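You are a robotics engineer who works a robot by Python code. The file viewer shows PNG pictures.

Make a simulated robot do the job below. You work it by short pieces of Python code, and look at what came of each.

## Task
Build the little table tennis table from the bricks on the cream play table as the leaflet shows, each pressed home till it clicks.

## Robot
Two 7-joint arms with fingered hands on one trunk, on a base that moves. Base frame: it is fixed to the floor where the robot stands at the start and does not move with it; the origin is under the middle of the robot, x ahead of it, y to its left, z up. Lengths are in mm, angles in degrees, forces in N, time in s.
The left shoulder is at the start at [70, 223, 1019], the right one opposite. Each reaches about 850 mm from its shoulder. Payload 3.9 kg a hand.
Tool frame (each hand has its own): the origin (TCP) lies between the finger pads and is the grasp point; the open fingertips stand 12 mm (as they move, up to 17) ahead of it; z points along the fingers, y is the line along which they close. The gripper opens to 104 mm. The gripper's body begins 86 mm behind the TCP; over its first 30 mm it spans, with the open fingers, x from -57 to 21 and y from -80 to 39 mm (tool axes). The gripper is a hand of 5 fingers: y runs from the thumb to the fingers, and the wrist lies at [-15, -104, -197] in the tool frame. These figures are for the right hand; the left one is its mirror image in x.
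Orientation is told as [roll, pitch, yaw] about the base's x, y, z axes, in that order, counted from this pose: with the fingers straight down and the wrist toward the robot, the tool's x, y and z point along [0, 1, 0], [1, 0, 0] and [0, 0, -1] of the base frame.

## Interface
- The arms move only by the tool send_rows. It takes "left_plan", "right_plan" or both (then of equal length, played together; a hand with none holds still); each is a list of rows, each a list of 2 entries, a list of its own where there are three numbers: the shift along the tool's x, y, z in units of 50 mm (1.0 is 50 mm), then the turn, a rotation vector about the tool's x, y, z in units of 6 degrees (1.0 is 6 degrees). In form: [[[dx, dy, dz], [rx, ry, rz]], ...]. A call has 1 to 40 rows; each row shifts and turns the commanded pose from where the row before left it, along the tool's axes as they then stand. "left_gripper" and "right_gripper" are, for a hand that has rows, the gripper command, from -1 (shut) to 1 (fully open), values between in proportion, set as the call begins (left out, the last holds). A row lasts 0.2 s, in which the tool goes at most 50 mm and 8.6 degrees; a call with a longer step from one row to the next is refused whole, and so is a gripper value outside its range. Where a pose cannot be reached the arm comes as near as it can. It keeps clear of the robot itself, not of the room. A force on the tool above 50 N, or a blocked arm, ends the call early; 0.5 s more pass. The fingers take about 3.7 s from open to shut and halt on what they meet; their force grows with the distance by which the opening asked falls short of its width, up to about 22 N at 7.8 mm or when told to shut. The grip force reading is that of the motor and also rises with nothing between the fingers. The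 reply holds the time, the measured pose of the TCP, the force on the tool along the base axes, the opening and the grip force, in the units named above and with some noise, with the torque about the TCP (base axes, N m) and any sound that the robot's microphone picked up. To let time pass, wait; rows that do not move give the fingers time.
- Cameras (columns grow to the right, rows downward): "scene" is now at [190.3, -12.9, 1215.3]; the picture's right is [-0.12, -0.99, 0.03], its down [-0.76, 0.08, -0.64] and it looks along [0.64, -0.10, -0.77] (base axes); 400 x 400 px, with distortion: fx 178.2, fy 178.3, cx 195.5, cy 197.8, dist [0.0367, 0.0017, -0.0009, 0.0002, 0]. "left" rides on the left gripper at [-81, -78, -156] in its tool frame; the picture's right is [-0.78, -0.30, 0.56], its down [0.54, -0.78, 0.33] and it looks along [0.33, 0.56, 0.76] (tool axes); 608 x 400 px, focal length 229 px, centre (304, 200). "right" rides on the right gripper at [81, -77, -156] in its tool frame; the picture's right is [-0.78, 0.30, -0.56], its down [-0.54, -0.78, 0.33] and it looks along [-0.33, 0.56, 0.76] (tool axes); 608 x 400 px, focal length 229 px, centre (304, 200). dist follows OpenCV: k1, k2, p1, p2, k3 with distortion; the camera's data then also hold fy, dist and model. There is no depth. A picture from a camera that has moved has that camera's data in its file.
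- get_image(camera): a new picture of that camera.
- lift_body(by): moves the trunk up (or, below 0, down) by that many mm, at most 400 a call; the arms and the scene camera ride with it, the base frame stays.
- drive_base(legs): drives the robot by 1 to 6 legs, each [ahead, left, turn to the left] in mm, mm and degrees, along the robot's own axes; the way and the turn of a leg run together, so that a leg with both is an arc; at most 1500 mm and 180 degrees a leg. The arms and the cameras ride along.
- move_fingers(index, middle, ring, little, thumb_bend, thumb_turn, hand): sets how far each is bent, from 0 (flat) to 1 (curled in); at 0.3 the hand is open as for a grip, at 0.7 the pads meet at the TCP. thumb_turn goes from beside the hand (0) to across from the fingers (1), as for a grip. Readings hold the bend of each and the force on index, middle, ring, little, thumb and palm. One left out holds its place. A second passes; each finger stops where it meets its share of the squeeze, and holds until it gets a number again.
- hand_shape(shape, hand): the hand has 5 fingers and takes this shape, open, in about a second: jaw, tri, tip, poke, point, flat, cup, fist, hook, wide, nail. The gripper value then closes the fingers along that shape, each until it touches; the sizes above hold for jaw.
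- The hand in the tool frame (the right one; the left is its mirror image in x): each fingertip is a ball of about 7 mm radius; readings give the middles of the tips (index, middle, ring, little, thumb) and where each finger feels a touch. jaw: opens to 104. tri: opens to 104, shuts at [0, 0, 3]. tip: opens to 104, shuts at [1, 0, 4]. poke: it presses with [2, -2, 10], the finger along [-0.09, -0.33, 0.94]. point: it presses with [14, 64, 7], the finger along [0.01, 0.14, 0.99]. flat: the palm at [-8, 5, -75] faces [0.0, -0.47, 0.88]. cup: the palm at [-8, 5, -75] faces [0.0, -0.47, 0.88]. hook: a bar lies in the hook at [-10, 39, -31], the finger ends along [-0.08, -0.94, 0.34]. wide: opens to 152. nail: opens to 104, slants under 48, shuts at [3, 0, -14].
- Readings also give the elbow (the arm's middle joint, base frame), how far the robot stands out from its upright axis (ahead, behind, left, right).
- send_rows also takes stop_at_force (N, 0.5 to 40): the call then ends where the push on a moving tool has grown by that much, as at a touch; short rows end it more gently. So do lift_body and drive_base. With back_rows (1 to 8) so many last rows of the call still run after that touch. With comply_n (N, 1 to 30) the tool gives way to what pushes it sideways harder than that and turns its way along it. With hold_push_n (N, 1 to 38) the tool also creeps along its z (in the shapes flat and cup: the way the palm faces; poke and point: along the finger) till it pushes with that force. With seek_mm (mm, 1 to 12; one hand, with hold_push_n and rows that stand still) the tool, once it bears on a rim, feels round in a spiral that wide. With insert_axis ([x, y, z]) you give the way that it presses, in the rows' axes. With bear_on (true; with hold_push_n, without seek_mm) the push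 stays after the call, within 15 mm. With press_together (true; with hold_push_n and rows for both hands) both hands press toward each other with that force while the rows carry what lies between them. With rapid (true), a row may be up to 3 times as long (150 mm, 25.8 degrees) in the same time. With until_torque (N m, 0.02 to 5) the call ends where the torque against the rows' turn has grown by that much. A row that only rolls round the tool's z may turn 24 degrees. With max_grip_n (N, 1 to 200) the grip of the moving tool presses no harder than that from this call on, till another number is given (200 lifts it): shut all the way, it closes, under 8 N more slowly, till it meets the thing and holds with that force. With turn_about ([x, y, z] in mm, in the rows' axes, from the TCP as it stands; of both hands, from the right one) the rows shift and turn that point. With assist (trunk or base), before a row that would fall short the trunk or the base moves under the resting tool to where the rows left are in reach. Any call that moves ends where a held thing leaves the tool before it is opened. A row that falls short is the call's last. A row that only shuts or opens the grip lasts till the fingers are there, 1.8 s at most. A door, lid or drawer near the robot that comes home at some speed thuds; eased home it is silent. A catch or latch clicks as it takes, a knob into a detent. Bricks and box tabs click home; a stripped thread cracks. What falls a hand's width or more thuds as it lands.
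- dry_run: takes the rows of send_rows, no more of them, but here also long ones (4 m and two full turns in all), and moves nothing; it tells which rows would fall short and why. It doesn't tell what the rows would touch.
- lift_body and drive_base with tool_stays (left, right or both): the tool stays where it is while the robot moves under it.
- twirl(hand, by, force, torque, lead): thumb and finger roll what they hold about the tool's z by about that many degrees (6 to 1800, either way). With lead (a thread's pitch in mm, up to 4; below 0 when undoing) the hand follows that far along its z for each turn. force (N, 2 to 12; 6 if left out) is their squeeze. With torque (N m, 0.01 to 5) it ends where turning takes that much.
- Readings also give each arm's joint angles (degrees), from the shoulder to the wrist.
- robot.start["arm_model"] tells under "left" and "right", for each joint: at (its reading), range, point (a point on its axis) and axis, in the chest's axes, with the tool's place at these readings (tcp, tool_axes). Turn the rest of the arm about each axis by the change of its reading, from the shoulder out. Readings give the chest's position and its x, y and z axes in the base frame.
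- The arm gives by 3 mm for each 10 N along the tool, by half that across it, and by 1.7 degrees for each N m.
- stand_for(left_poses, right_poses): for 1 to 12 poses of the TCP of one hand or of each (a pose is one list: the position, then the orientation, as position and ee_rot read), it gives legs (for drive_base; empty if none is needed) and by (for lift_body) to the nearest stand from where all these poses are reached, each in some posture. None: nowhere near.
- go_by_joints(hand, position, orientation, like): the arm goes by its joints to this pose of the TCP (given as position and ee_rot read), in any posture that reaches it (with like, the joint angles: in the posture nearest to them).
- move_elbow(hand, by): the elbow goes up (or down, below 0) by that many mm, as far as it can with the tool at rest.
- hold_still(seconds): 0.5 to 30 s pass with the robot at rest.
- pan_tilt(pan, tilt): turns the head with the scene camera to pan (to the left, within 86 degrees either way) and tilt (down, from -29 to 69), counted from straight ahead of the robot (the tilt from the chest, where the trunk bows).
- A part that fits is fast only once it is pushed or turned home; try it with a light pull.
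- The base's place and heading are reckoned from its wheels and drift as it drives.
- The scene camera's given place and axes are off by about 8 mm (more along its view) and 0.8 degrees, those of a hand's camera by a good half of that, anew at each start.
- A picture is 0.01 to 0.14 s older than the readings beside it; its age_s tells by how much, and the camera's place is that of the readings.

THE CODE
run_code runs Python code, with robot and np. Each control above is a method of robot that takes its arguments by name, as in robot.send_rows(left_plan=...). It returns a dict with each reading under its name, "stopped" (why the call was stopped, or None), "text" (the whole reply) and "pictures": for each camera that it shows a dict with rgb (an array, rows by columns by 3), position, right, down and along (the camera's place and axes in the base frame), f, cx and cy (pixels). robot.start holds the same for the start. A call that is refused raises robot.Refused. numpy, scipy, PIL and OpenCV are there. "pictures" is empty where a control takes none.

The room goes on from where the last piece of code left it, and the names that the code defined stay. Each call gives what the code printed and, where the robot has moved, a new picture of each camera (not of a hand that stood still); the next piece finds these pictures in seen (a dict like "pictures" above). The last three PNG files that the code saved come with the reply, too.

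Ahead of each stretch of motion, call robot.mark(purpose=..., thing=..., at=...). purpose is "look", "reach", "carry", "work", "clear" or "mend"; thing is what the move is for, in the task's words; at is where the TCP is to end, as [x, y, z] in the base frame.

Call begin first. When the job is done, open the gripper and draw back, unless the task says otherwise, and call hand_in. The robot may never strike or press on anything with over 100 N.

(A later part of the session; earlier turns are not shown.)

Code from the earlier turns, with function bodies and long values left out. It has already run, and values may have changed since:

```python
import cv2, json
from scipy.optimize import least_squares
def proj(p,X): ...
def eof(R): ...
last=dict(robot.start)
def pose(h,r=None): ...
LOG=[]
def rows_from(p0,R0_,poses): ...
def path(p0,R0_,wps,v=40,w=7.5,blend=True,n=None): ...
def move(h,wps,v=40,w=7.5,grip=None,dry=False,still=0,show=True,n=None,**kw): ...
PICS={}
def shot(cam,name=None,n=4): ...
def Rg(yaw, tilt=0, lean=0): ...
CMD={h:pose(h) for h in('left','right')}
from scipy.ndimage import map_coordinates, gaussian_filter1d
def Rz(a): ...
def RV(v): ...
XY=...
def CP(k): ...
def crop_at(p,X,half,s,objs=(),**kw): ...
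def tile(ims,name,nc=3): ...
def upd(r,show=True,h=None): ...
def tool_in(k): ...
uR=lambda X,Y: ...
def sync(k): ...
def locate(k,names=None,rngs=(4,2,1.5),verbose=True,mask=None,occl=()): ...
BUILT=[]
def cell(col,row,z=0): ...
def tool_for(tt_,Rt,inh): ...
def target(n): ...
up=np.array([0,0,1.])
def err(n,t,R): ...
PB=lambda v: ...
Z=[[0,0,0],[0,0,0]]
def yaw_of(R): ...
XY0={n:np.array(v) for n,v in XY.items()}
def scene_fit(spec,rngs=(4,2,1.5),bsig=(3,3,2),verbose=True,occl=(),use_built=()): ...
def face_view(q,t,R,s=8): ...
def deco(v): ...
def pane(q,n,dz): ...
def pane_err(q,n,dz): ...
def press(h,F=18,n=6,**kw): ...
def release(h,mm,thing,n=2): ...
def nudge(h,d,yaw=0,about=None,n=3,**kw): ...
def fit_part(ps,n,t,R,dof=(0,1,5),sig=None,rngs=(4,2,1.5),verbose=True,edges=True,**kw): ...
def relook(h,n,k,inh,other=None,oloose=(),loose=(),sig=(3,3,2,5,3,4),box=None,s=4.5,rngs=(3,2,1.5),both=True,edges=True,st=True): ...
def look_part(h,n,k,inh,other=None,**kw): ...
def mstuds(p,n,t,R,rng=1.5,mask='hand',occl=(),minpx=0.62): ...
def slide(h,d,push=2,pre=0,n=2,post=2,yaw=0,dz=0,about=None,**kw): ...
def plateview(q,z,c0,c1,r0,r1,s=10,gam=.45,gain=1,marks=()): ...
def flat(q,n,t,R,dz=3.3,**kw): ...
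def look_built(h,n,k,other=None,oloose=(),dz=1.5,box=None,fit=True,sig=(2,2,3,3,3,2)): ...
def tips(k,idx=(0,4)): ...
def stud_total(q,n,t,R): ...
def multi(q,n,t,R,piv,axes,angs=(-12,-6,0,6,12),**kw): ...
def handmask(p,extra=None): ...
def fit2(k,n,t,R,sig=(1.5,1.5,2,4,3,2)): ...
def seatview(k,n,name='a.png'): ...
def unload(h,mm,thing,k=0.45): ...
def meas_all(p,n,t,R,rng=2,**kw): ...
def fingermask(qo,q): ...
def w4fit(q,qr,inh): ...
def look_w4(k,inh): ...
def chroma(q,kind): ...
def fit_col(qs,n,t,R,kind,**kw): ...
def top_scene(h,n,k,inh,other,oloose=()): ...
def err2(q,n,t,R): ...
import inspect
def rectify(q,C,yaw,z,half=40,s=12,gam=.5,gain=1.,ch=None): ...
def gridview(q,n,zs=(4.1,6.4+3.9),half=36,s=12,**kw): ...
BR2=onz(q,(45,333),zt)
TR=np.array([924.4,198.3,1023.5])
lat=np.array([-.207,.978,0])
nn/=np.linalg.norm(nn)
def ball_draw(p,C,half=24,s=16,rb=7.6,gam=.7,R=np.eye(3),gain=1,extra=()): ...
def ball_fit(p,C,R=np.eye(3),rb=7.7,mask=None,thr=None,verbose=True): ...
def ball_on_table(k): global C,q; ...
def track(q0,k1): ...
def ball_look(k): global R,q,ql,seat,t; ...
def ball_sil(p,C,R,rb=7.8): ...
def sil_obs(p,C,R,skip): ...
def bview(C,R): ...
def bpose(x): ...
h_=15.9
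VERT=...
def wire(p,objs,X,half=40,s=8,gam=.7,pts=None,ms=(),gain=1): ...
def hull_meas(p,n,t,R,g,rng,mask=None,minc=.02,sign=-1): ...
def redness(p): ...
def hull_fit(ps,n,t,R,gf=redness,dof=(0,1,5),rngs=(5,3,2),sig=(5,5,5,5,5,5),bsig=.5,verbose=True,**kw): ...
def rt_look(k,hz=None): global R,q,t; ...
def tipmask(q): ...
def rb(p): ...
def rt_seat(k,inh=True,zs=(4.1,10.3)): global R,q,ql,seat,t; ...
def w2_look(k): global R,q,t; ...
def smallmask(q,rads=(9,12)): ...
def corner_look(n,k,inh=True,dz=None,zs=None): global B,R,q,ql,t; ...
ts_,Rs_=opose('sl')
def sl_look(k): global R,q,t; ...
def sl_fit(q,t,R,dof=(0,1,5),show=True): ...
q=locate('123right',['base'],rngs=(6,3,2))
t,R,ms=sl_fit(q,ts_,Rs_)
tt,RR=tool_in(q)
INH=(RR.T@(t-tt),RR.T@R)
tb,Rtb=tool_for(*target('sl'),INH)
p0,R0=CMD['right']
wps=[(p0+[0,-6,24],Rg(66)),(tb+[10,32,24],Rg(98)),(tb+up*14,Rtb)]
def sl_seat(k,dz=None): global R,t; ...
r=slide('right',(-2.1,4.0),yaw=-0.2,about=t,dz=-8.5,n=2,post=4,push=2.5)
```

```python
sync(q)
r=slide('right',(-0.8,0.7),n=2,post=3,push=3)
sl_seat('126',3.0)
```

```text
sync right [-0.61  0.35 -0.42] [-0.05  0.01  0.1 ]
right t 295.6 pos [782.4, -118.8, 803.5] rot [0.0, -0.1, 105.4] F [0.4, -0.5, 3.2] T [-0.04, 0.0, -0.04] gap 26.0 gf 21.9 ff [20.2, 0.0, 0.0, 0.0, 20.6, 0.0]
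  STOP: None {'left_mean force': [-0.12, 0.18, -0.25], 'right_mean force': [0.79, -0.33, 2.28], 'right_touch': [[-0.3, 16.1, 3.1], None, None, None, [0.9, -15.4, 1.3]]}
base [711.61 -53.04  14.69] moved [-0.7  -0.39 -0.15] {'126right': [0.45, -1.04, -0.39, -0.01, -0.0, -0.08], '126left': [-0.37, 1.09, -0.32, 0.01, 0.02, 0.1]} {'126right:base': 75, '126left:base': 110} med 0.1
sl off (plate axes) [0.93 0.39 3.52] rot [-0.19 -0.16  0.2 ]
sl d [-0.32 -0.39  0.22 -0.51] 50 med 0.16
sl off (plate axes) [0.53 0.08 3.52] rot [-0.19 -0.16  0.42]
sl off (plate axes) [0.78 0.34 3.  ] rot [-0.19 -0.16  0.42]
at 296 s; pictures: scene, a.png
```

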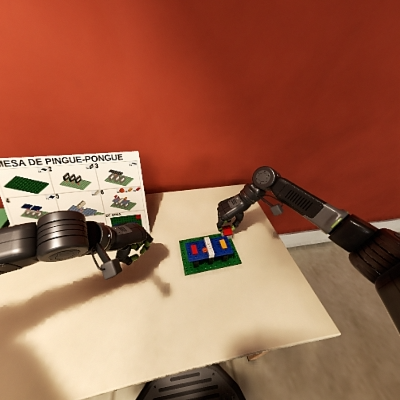

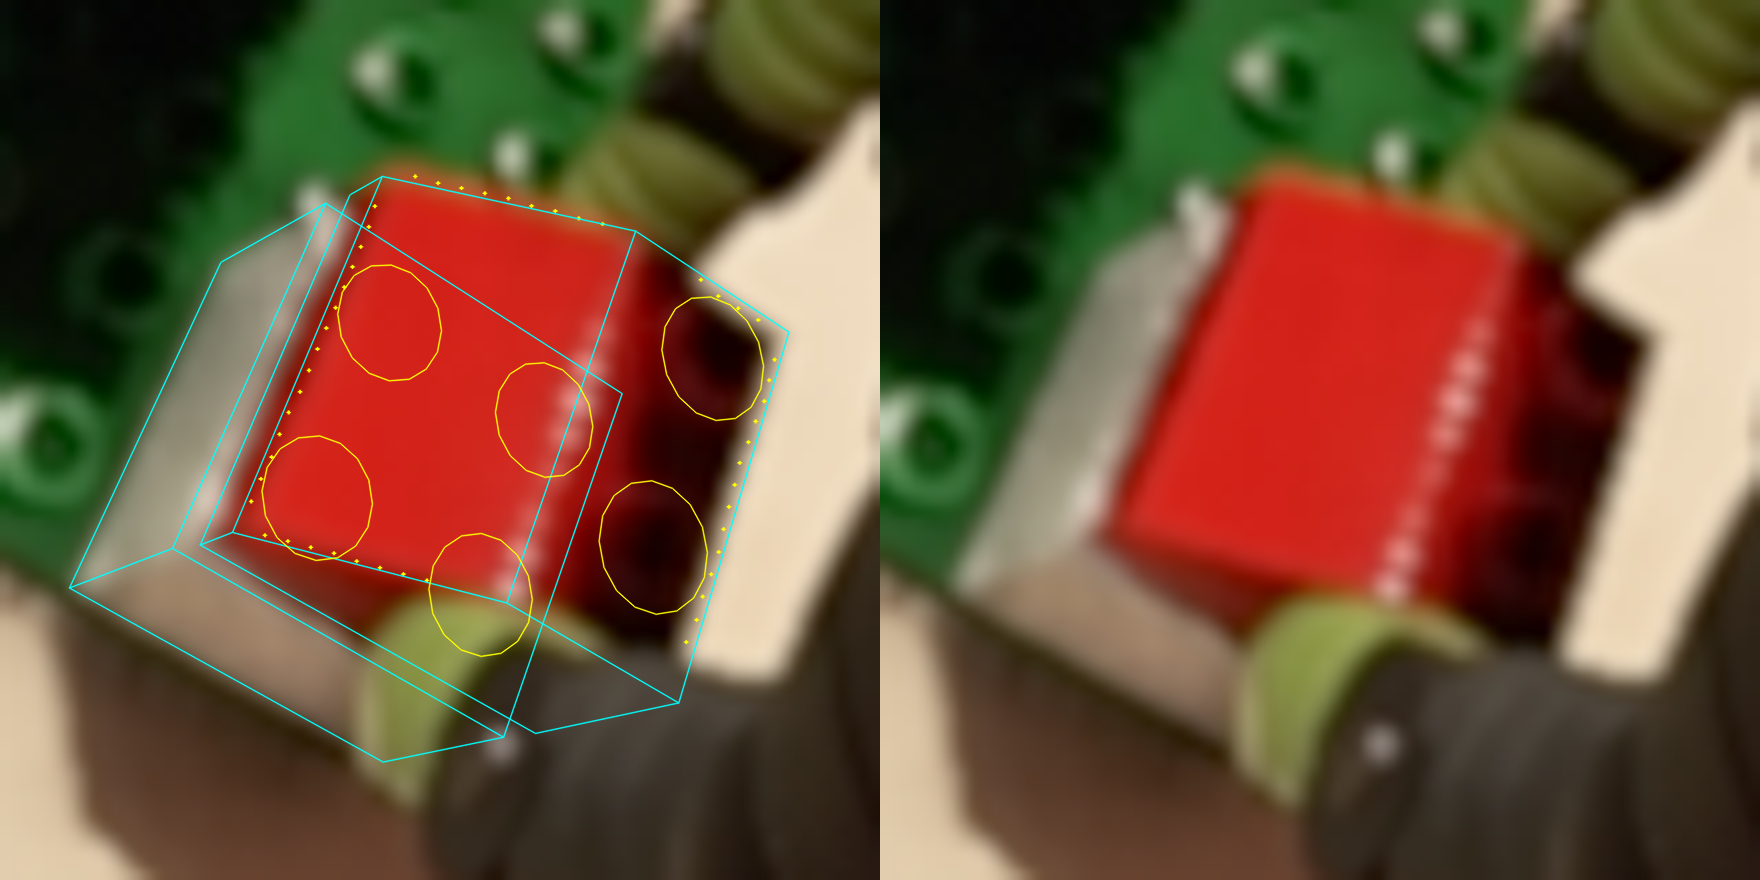

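```python
sync(q)
robot.mark(purpose='work',thing='red slope brick',at=(CMD['right'][0]-up*3).tolist())
r=slide('right',(-0.4,-0.3),n=1,post=6,push=17)
sl_seat('127',0)
```

```text
sync right [-1.29 -0.93 -0.67] [-0.01  0.    0.12]
right t 297.2 pos [782.5, -119.7, 799.2] rot [-0.3, -0.3, 105.3] F [-0.4, -3.2, 16.4] T [-0.09, -0.01, -0.04] gap 25.9 gf 21.5 ff [20.8, 0.0, 0.1, 0.0, 23.6, 0.0]
  STOP: None {'left_mean force': [-0.07, -0.2, 0.02], 'right_mean force': [0.11, -2.11, 13.5], 'right_touch': [[0.0, 15.9, 2.8], None, None, None, [-0.7, -16.4, 2.4]], 'heard': 'click'}
base [711.78 -53.07  14.74] moved [ 0.16 -0.02  0.05] {'127right': [0.53, -1.36, 0.99, 0.06, -0.01, -0.04], '127left': [-0.55, 1.37, -0.42, 0.09, 0.01, 0.06]} {'127right:base': 70, '127left:base': 110} med 0.09
sl off (plate axes) [ 0.67  0.63 -1.22] rot [-0.09 -0.49  0.04]
sl d [ 0.32  0.46  0.9  -0.43] 52 med 0.14
sl off (plate axes) [ 1.1   0.96 -1.22] rot [-0.09 -0.49  0.94]
sl off (plate axes) [0.49 0.33 0.  ] rot [-0.09 -0.49  0.94]
at 297 s; pictures: scene, right, a.png
```

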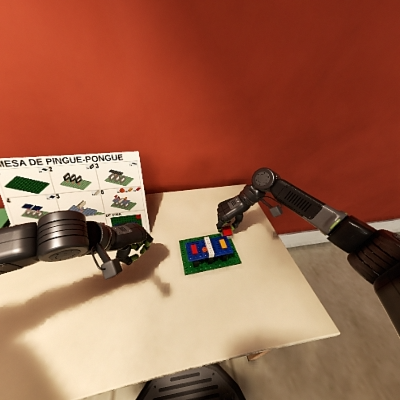

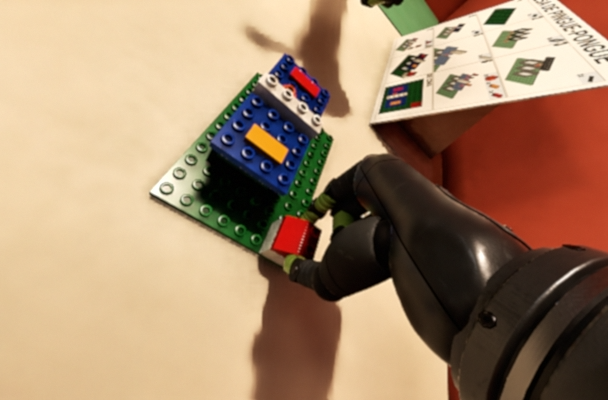

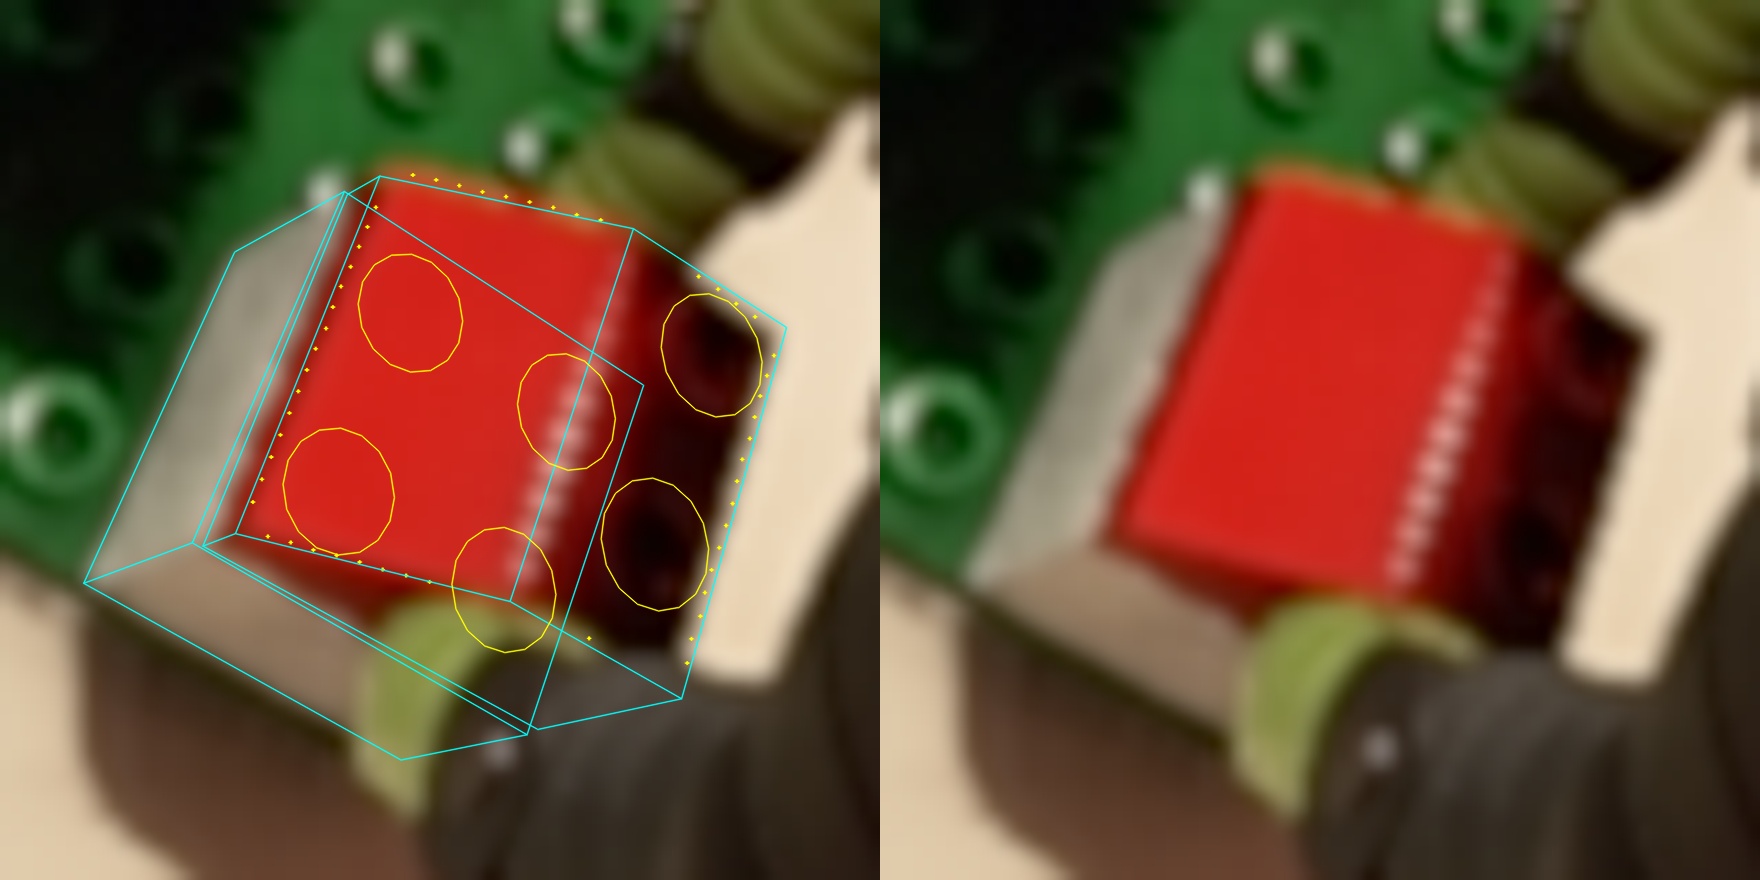

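```python
BUILT.append('sl')
def leaf(p,a0,a1,b0,b1,s):
    A,Bb=np.meshgrid(np.arange(a1,a0,-1/s),np.arange(b1,b0,-1/s))
    P=BR2+5*nn+A[...,None]*lat+Bb[...,None]*e_;uv=proj(p,P.reshape(-1,3)).reshape(*A.shape,2).astype(np.float32)
    return (np.clip(cv2.remap(p['rgb'].astype(np.float32),uv[...,0],uv[...,1],cv2.INTER_CUBIC)/255,0,1)**.7*255).astype(np.uint8)
e_=(TR-BR2)/np.linalg.norm(TR-BR2)
tile([leaf(CP('121right'),0,150,0,100,6),leaf(CP('96right'),0,150,0,100,6),leaf(CP('leaf1'),0,150,0,100,6),leaf(CP('leaf1'),135,285,0,100,6)],'b.png',2)
c0=cell(5.5,3.5,0)
tile([rectify(q,c0,XY['base'][2],c0[2]+z,110,4,gam=.55) for z in(3.5,56)],'a.png')
```

```text
at 297 s; pictures: b.png, a.png
```

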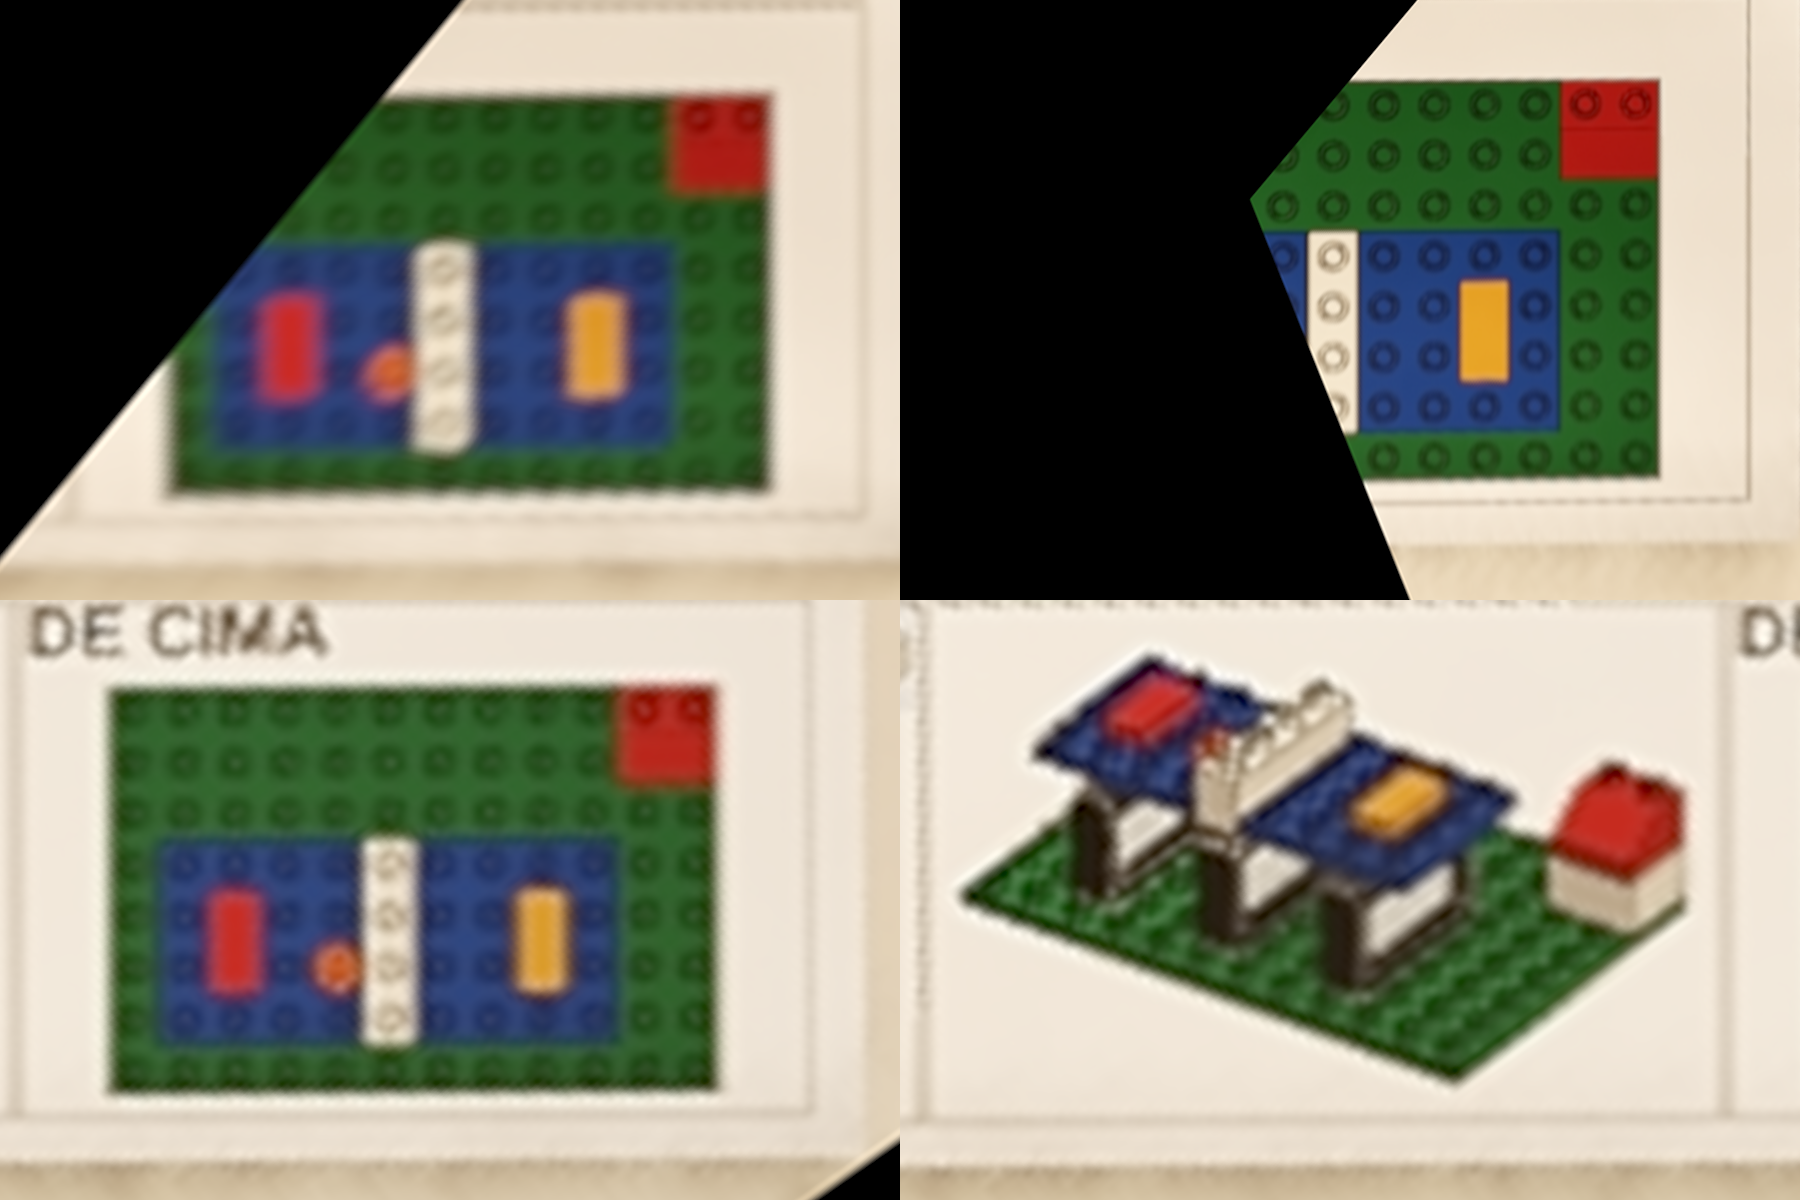

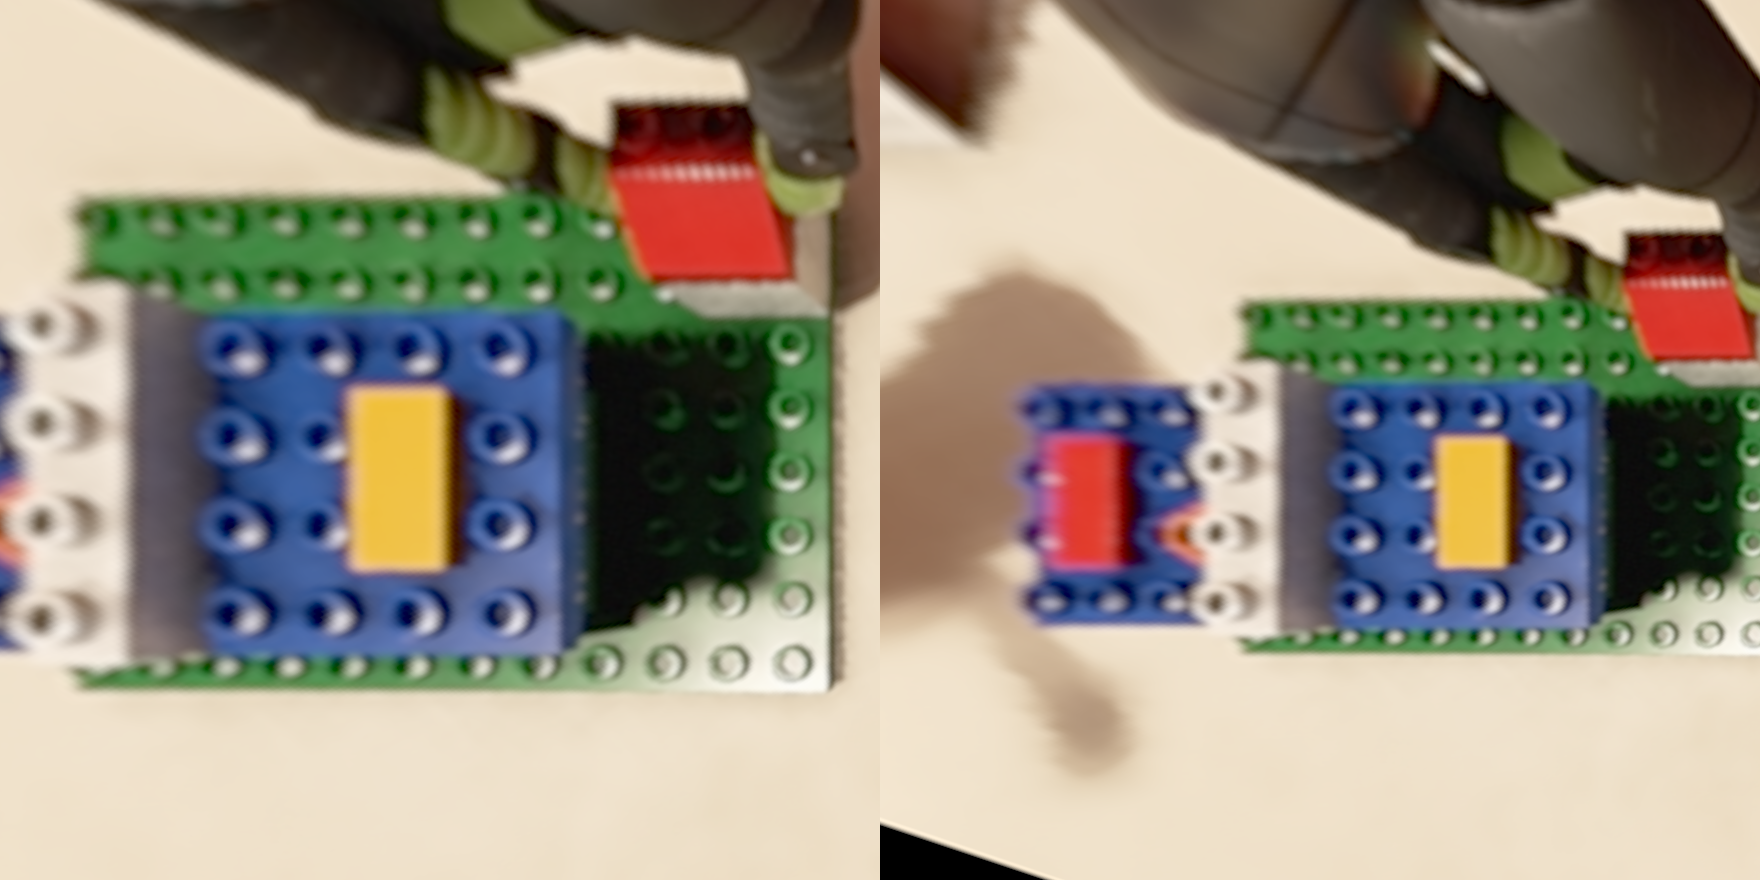

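```python
sync(q)
unload('right',46,'red slope brick',k=0.42)
p0,R0=CMD['right'];CMD['left']=pose('left');pl,Rl=CMD['left']
endR=np.array([690,-250,915.]);endL=np.array([590,185,915.])
psr=path(p0,R0,[(p0+up*42+PB([3,0,0]),R0),(np.array([770,-160,885.]),Rg(92)),(endR,Rg(60))],40,7.5)
psl=path(pl,Rl,[(endL,Rl)],n=len(psr));rr=rows_from(p0,R0,psr);rl=rows_from(pl,Rl,psl)
d=robot.dry_run(left_plan=rl,right_plan=rr);print(len(rr),d['text'][:200])
if 'every row is in reach' in d['text'] and last['right_finger_gap']>38:
    robot.mark(purpose='clear',thing='table tennis table',at=endR.tolist())
    upd(robot.send_rows(left_plan=rl,right_plan=rr,left_gripper=1,right_gripper=1));CMD['right']=psr[-1];CMD['left']=psl[-1]
    for c_ in('right','left','scene'):shot(c_,'128'+c_,16)
    for c_ in('right','left'):PICS['128'+c_]['mask']=handmask(PICS['128'+c_])
    q,ql=scene_fit({'128right':['base'],'128left':['base']},rngs=(6,3,2,1.5))
    objs=[(n,*target(n)) for n in('b1','b2','w4','ot','rt','ball','w2','sl')]
    tile([crop_at(q,cell(6,3.5,30),85,5,gam=.6),crop_at(ql,cell(6,3.5,30),85,5,gam=.6),crop_at(q,cell(6,3.5,30),85,5,objs=objs,st=False,gam=.6),crop_at(CP('128scene'),cell(6,3.5,30),42,10,gam=.6)],'a.png',2)
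    print([(l['time_s'],l['heard']) for l in LOG if 'heard' in l],XY0.get('base'),XY['base'])
```

```text
sync right [-1.56  0.13 -1.1 ] [-0.1  -0.05  0.12]
right t 298.3 pos [782.4, -119.6, 797.6] rot [0.0, -0.1, 105.5] F [-0.1, 0.2, -0.8] T [0.03, -0.02, 0.01] gap 44.4 gf 0.0 ff [0.0, 0.1, 0.0, 0.0, 0.0, 0.1]
  STOP: None {'left_mean force': [0.08, 0.22, 0.22], 'right_mean force': [-0.02, -0.26, 1.49]}
9 every row is in reach
left fingertips at the last pose, as now bent (base frame): [[596.0, 177.0, 929.0], [592.0, 195.0, 962.0], [599.0, 209.0, 970.0], [605.0, 219.0, 977.0], [579.0, 189.0, 930.0]]
ri
left t 300.8 pos [591.1, 185.5, 915.8] rot [-0.2, 0.7, -36.1] F [0.1, -0.5, 0.6] T [0.05, -0.01, -0.02] gap 96.7 gf 0.1 ff [0.0, 0.0, 0.0, 0.0, 0.1, 0.0]
right t 300.8 pos [690.0, -249.7, 916.1] rot [0.1, 0.0, 59.9] F [0.1, -0.5, -0.3] T [-0.01, -0.02, 0.01] gap 97.1 gf 0.1 ff [0.0, 0.0, 0.1, 0.1, 0.0, 0.0]
base [713.14 -53.59  14.75] moved [ 1.36 -0.52  0.01] {'128right': [0.05, -0.12, 0.59, 0.03, -0.11, -0.0], '128left': [-0.2, 0.18, 0.79, -0.02, -0.05, -0.01]} {'128right:base': 77, '128left:base': 89} med 0.07
[(35.7, 'click'), (53.0, 'click'), (68.7, 'click'), (111.3, 'click'), (152.5, 'click'), (170.2, 'click'), (189.4, 'click'), (216.2, 'click'), (255.2, 'click'), (272.5, 'click'), (284.8, 'click'), (297.2, 'click')] [718.52 -54.67  11.91] [713.14 -53.59  14.75]
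at 305 s; pictures: scene, right, left, a.png
```

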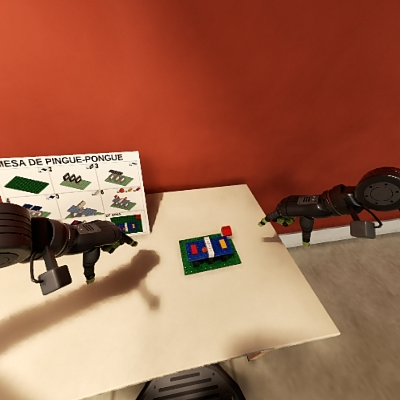

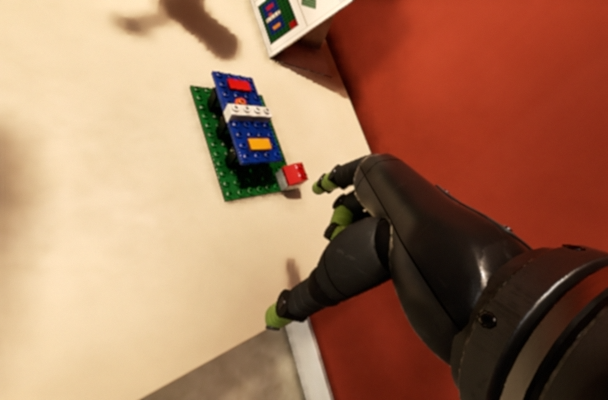

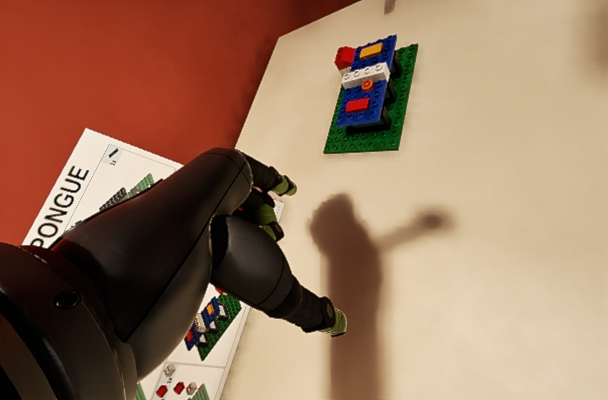

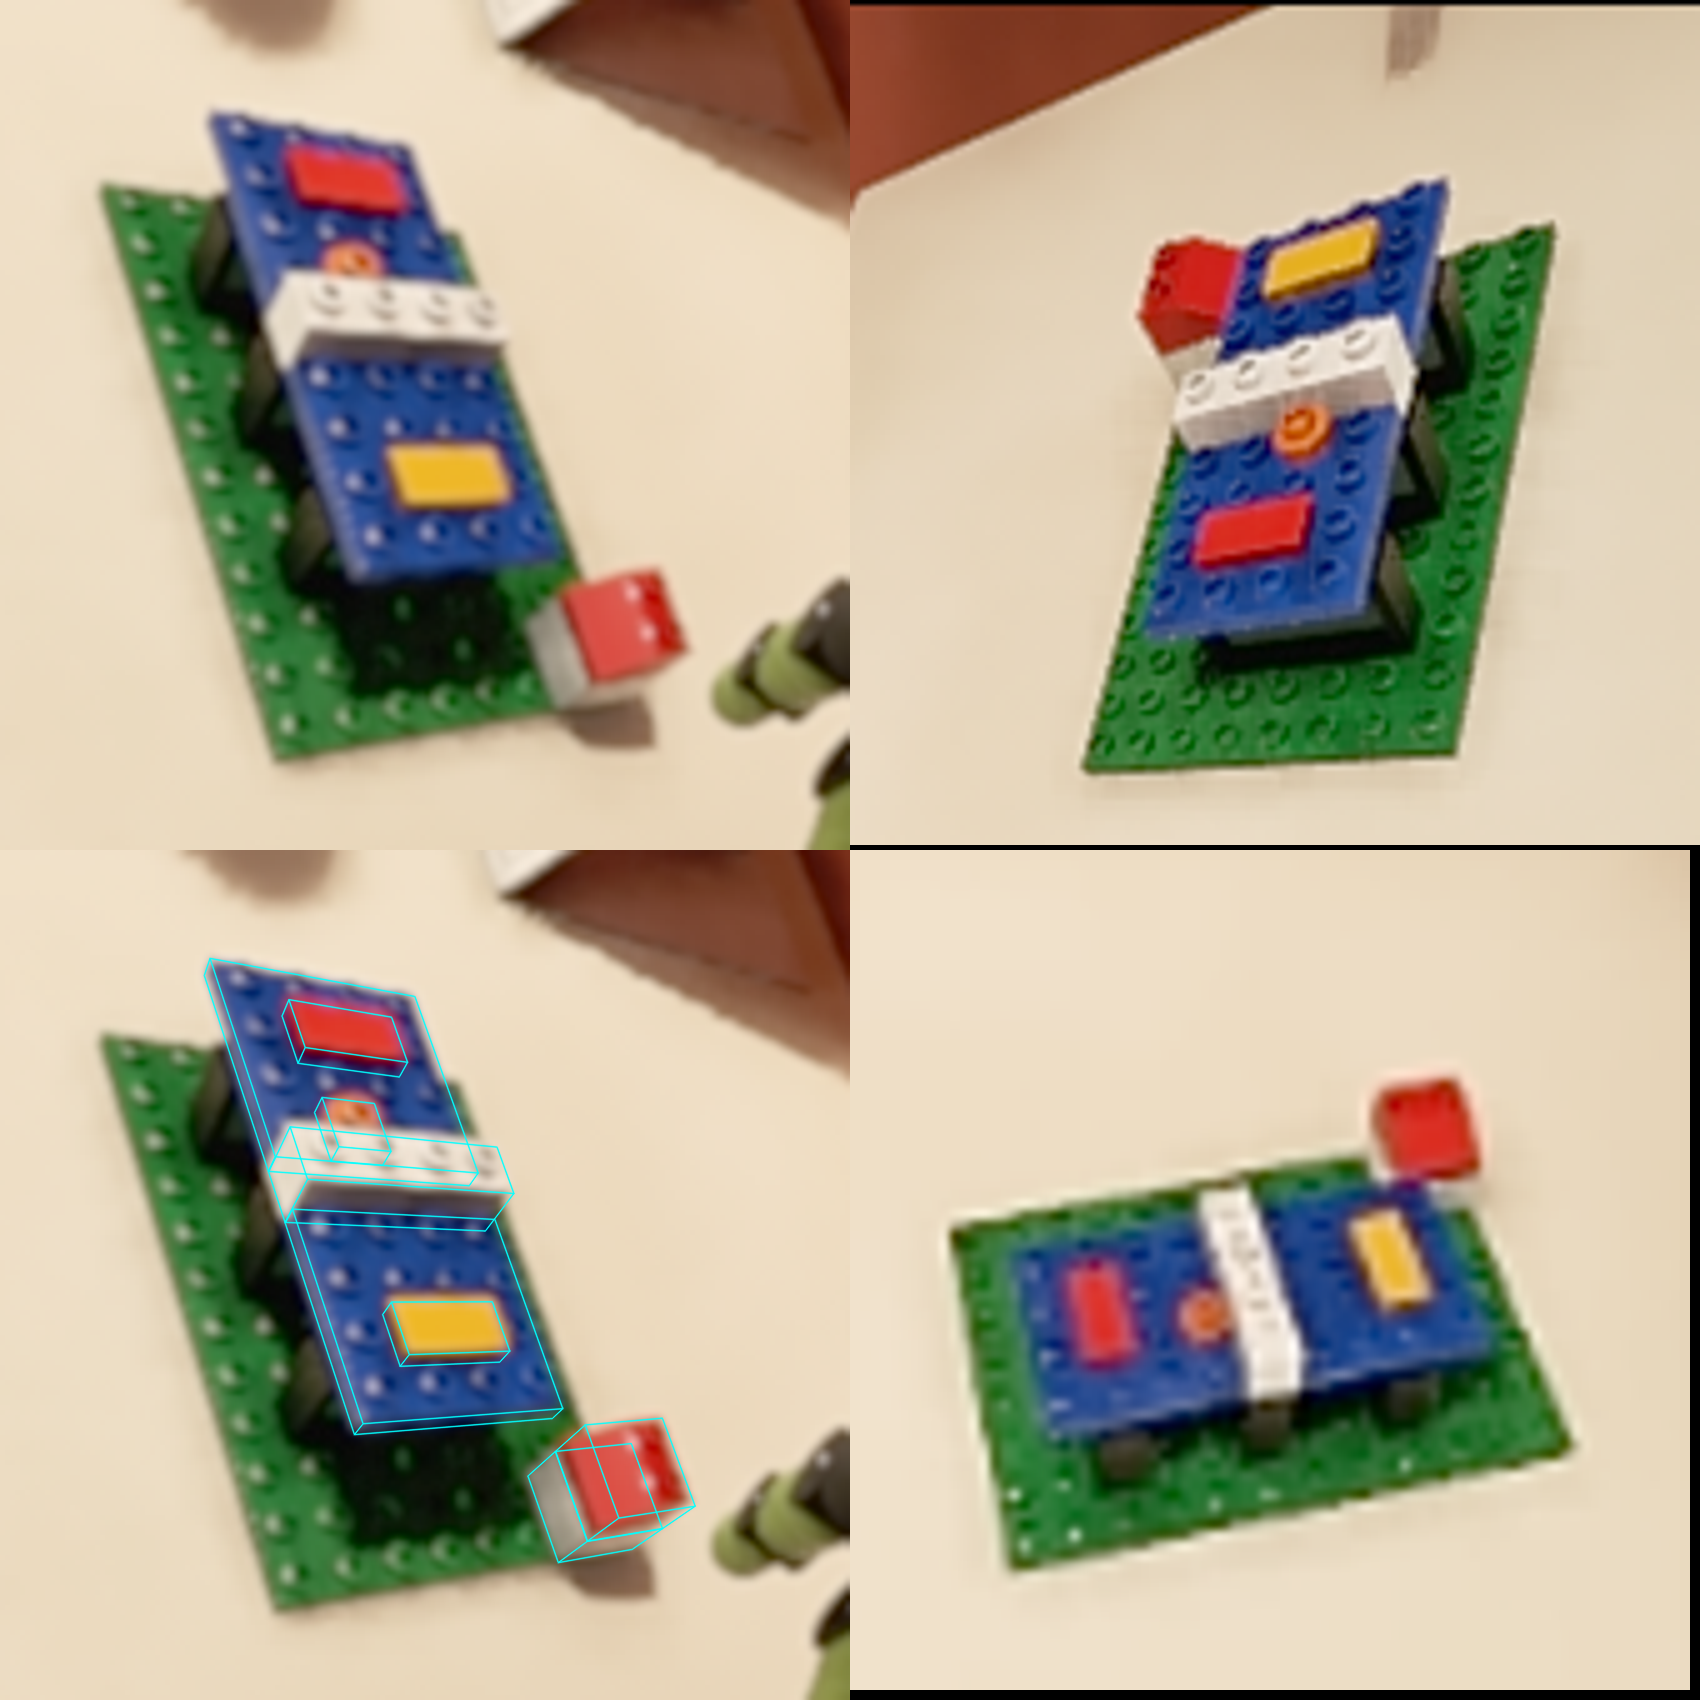

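Request:
hand_in()

```text
Handed in.
```

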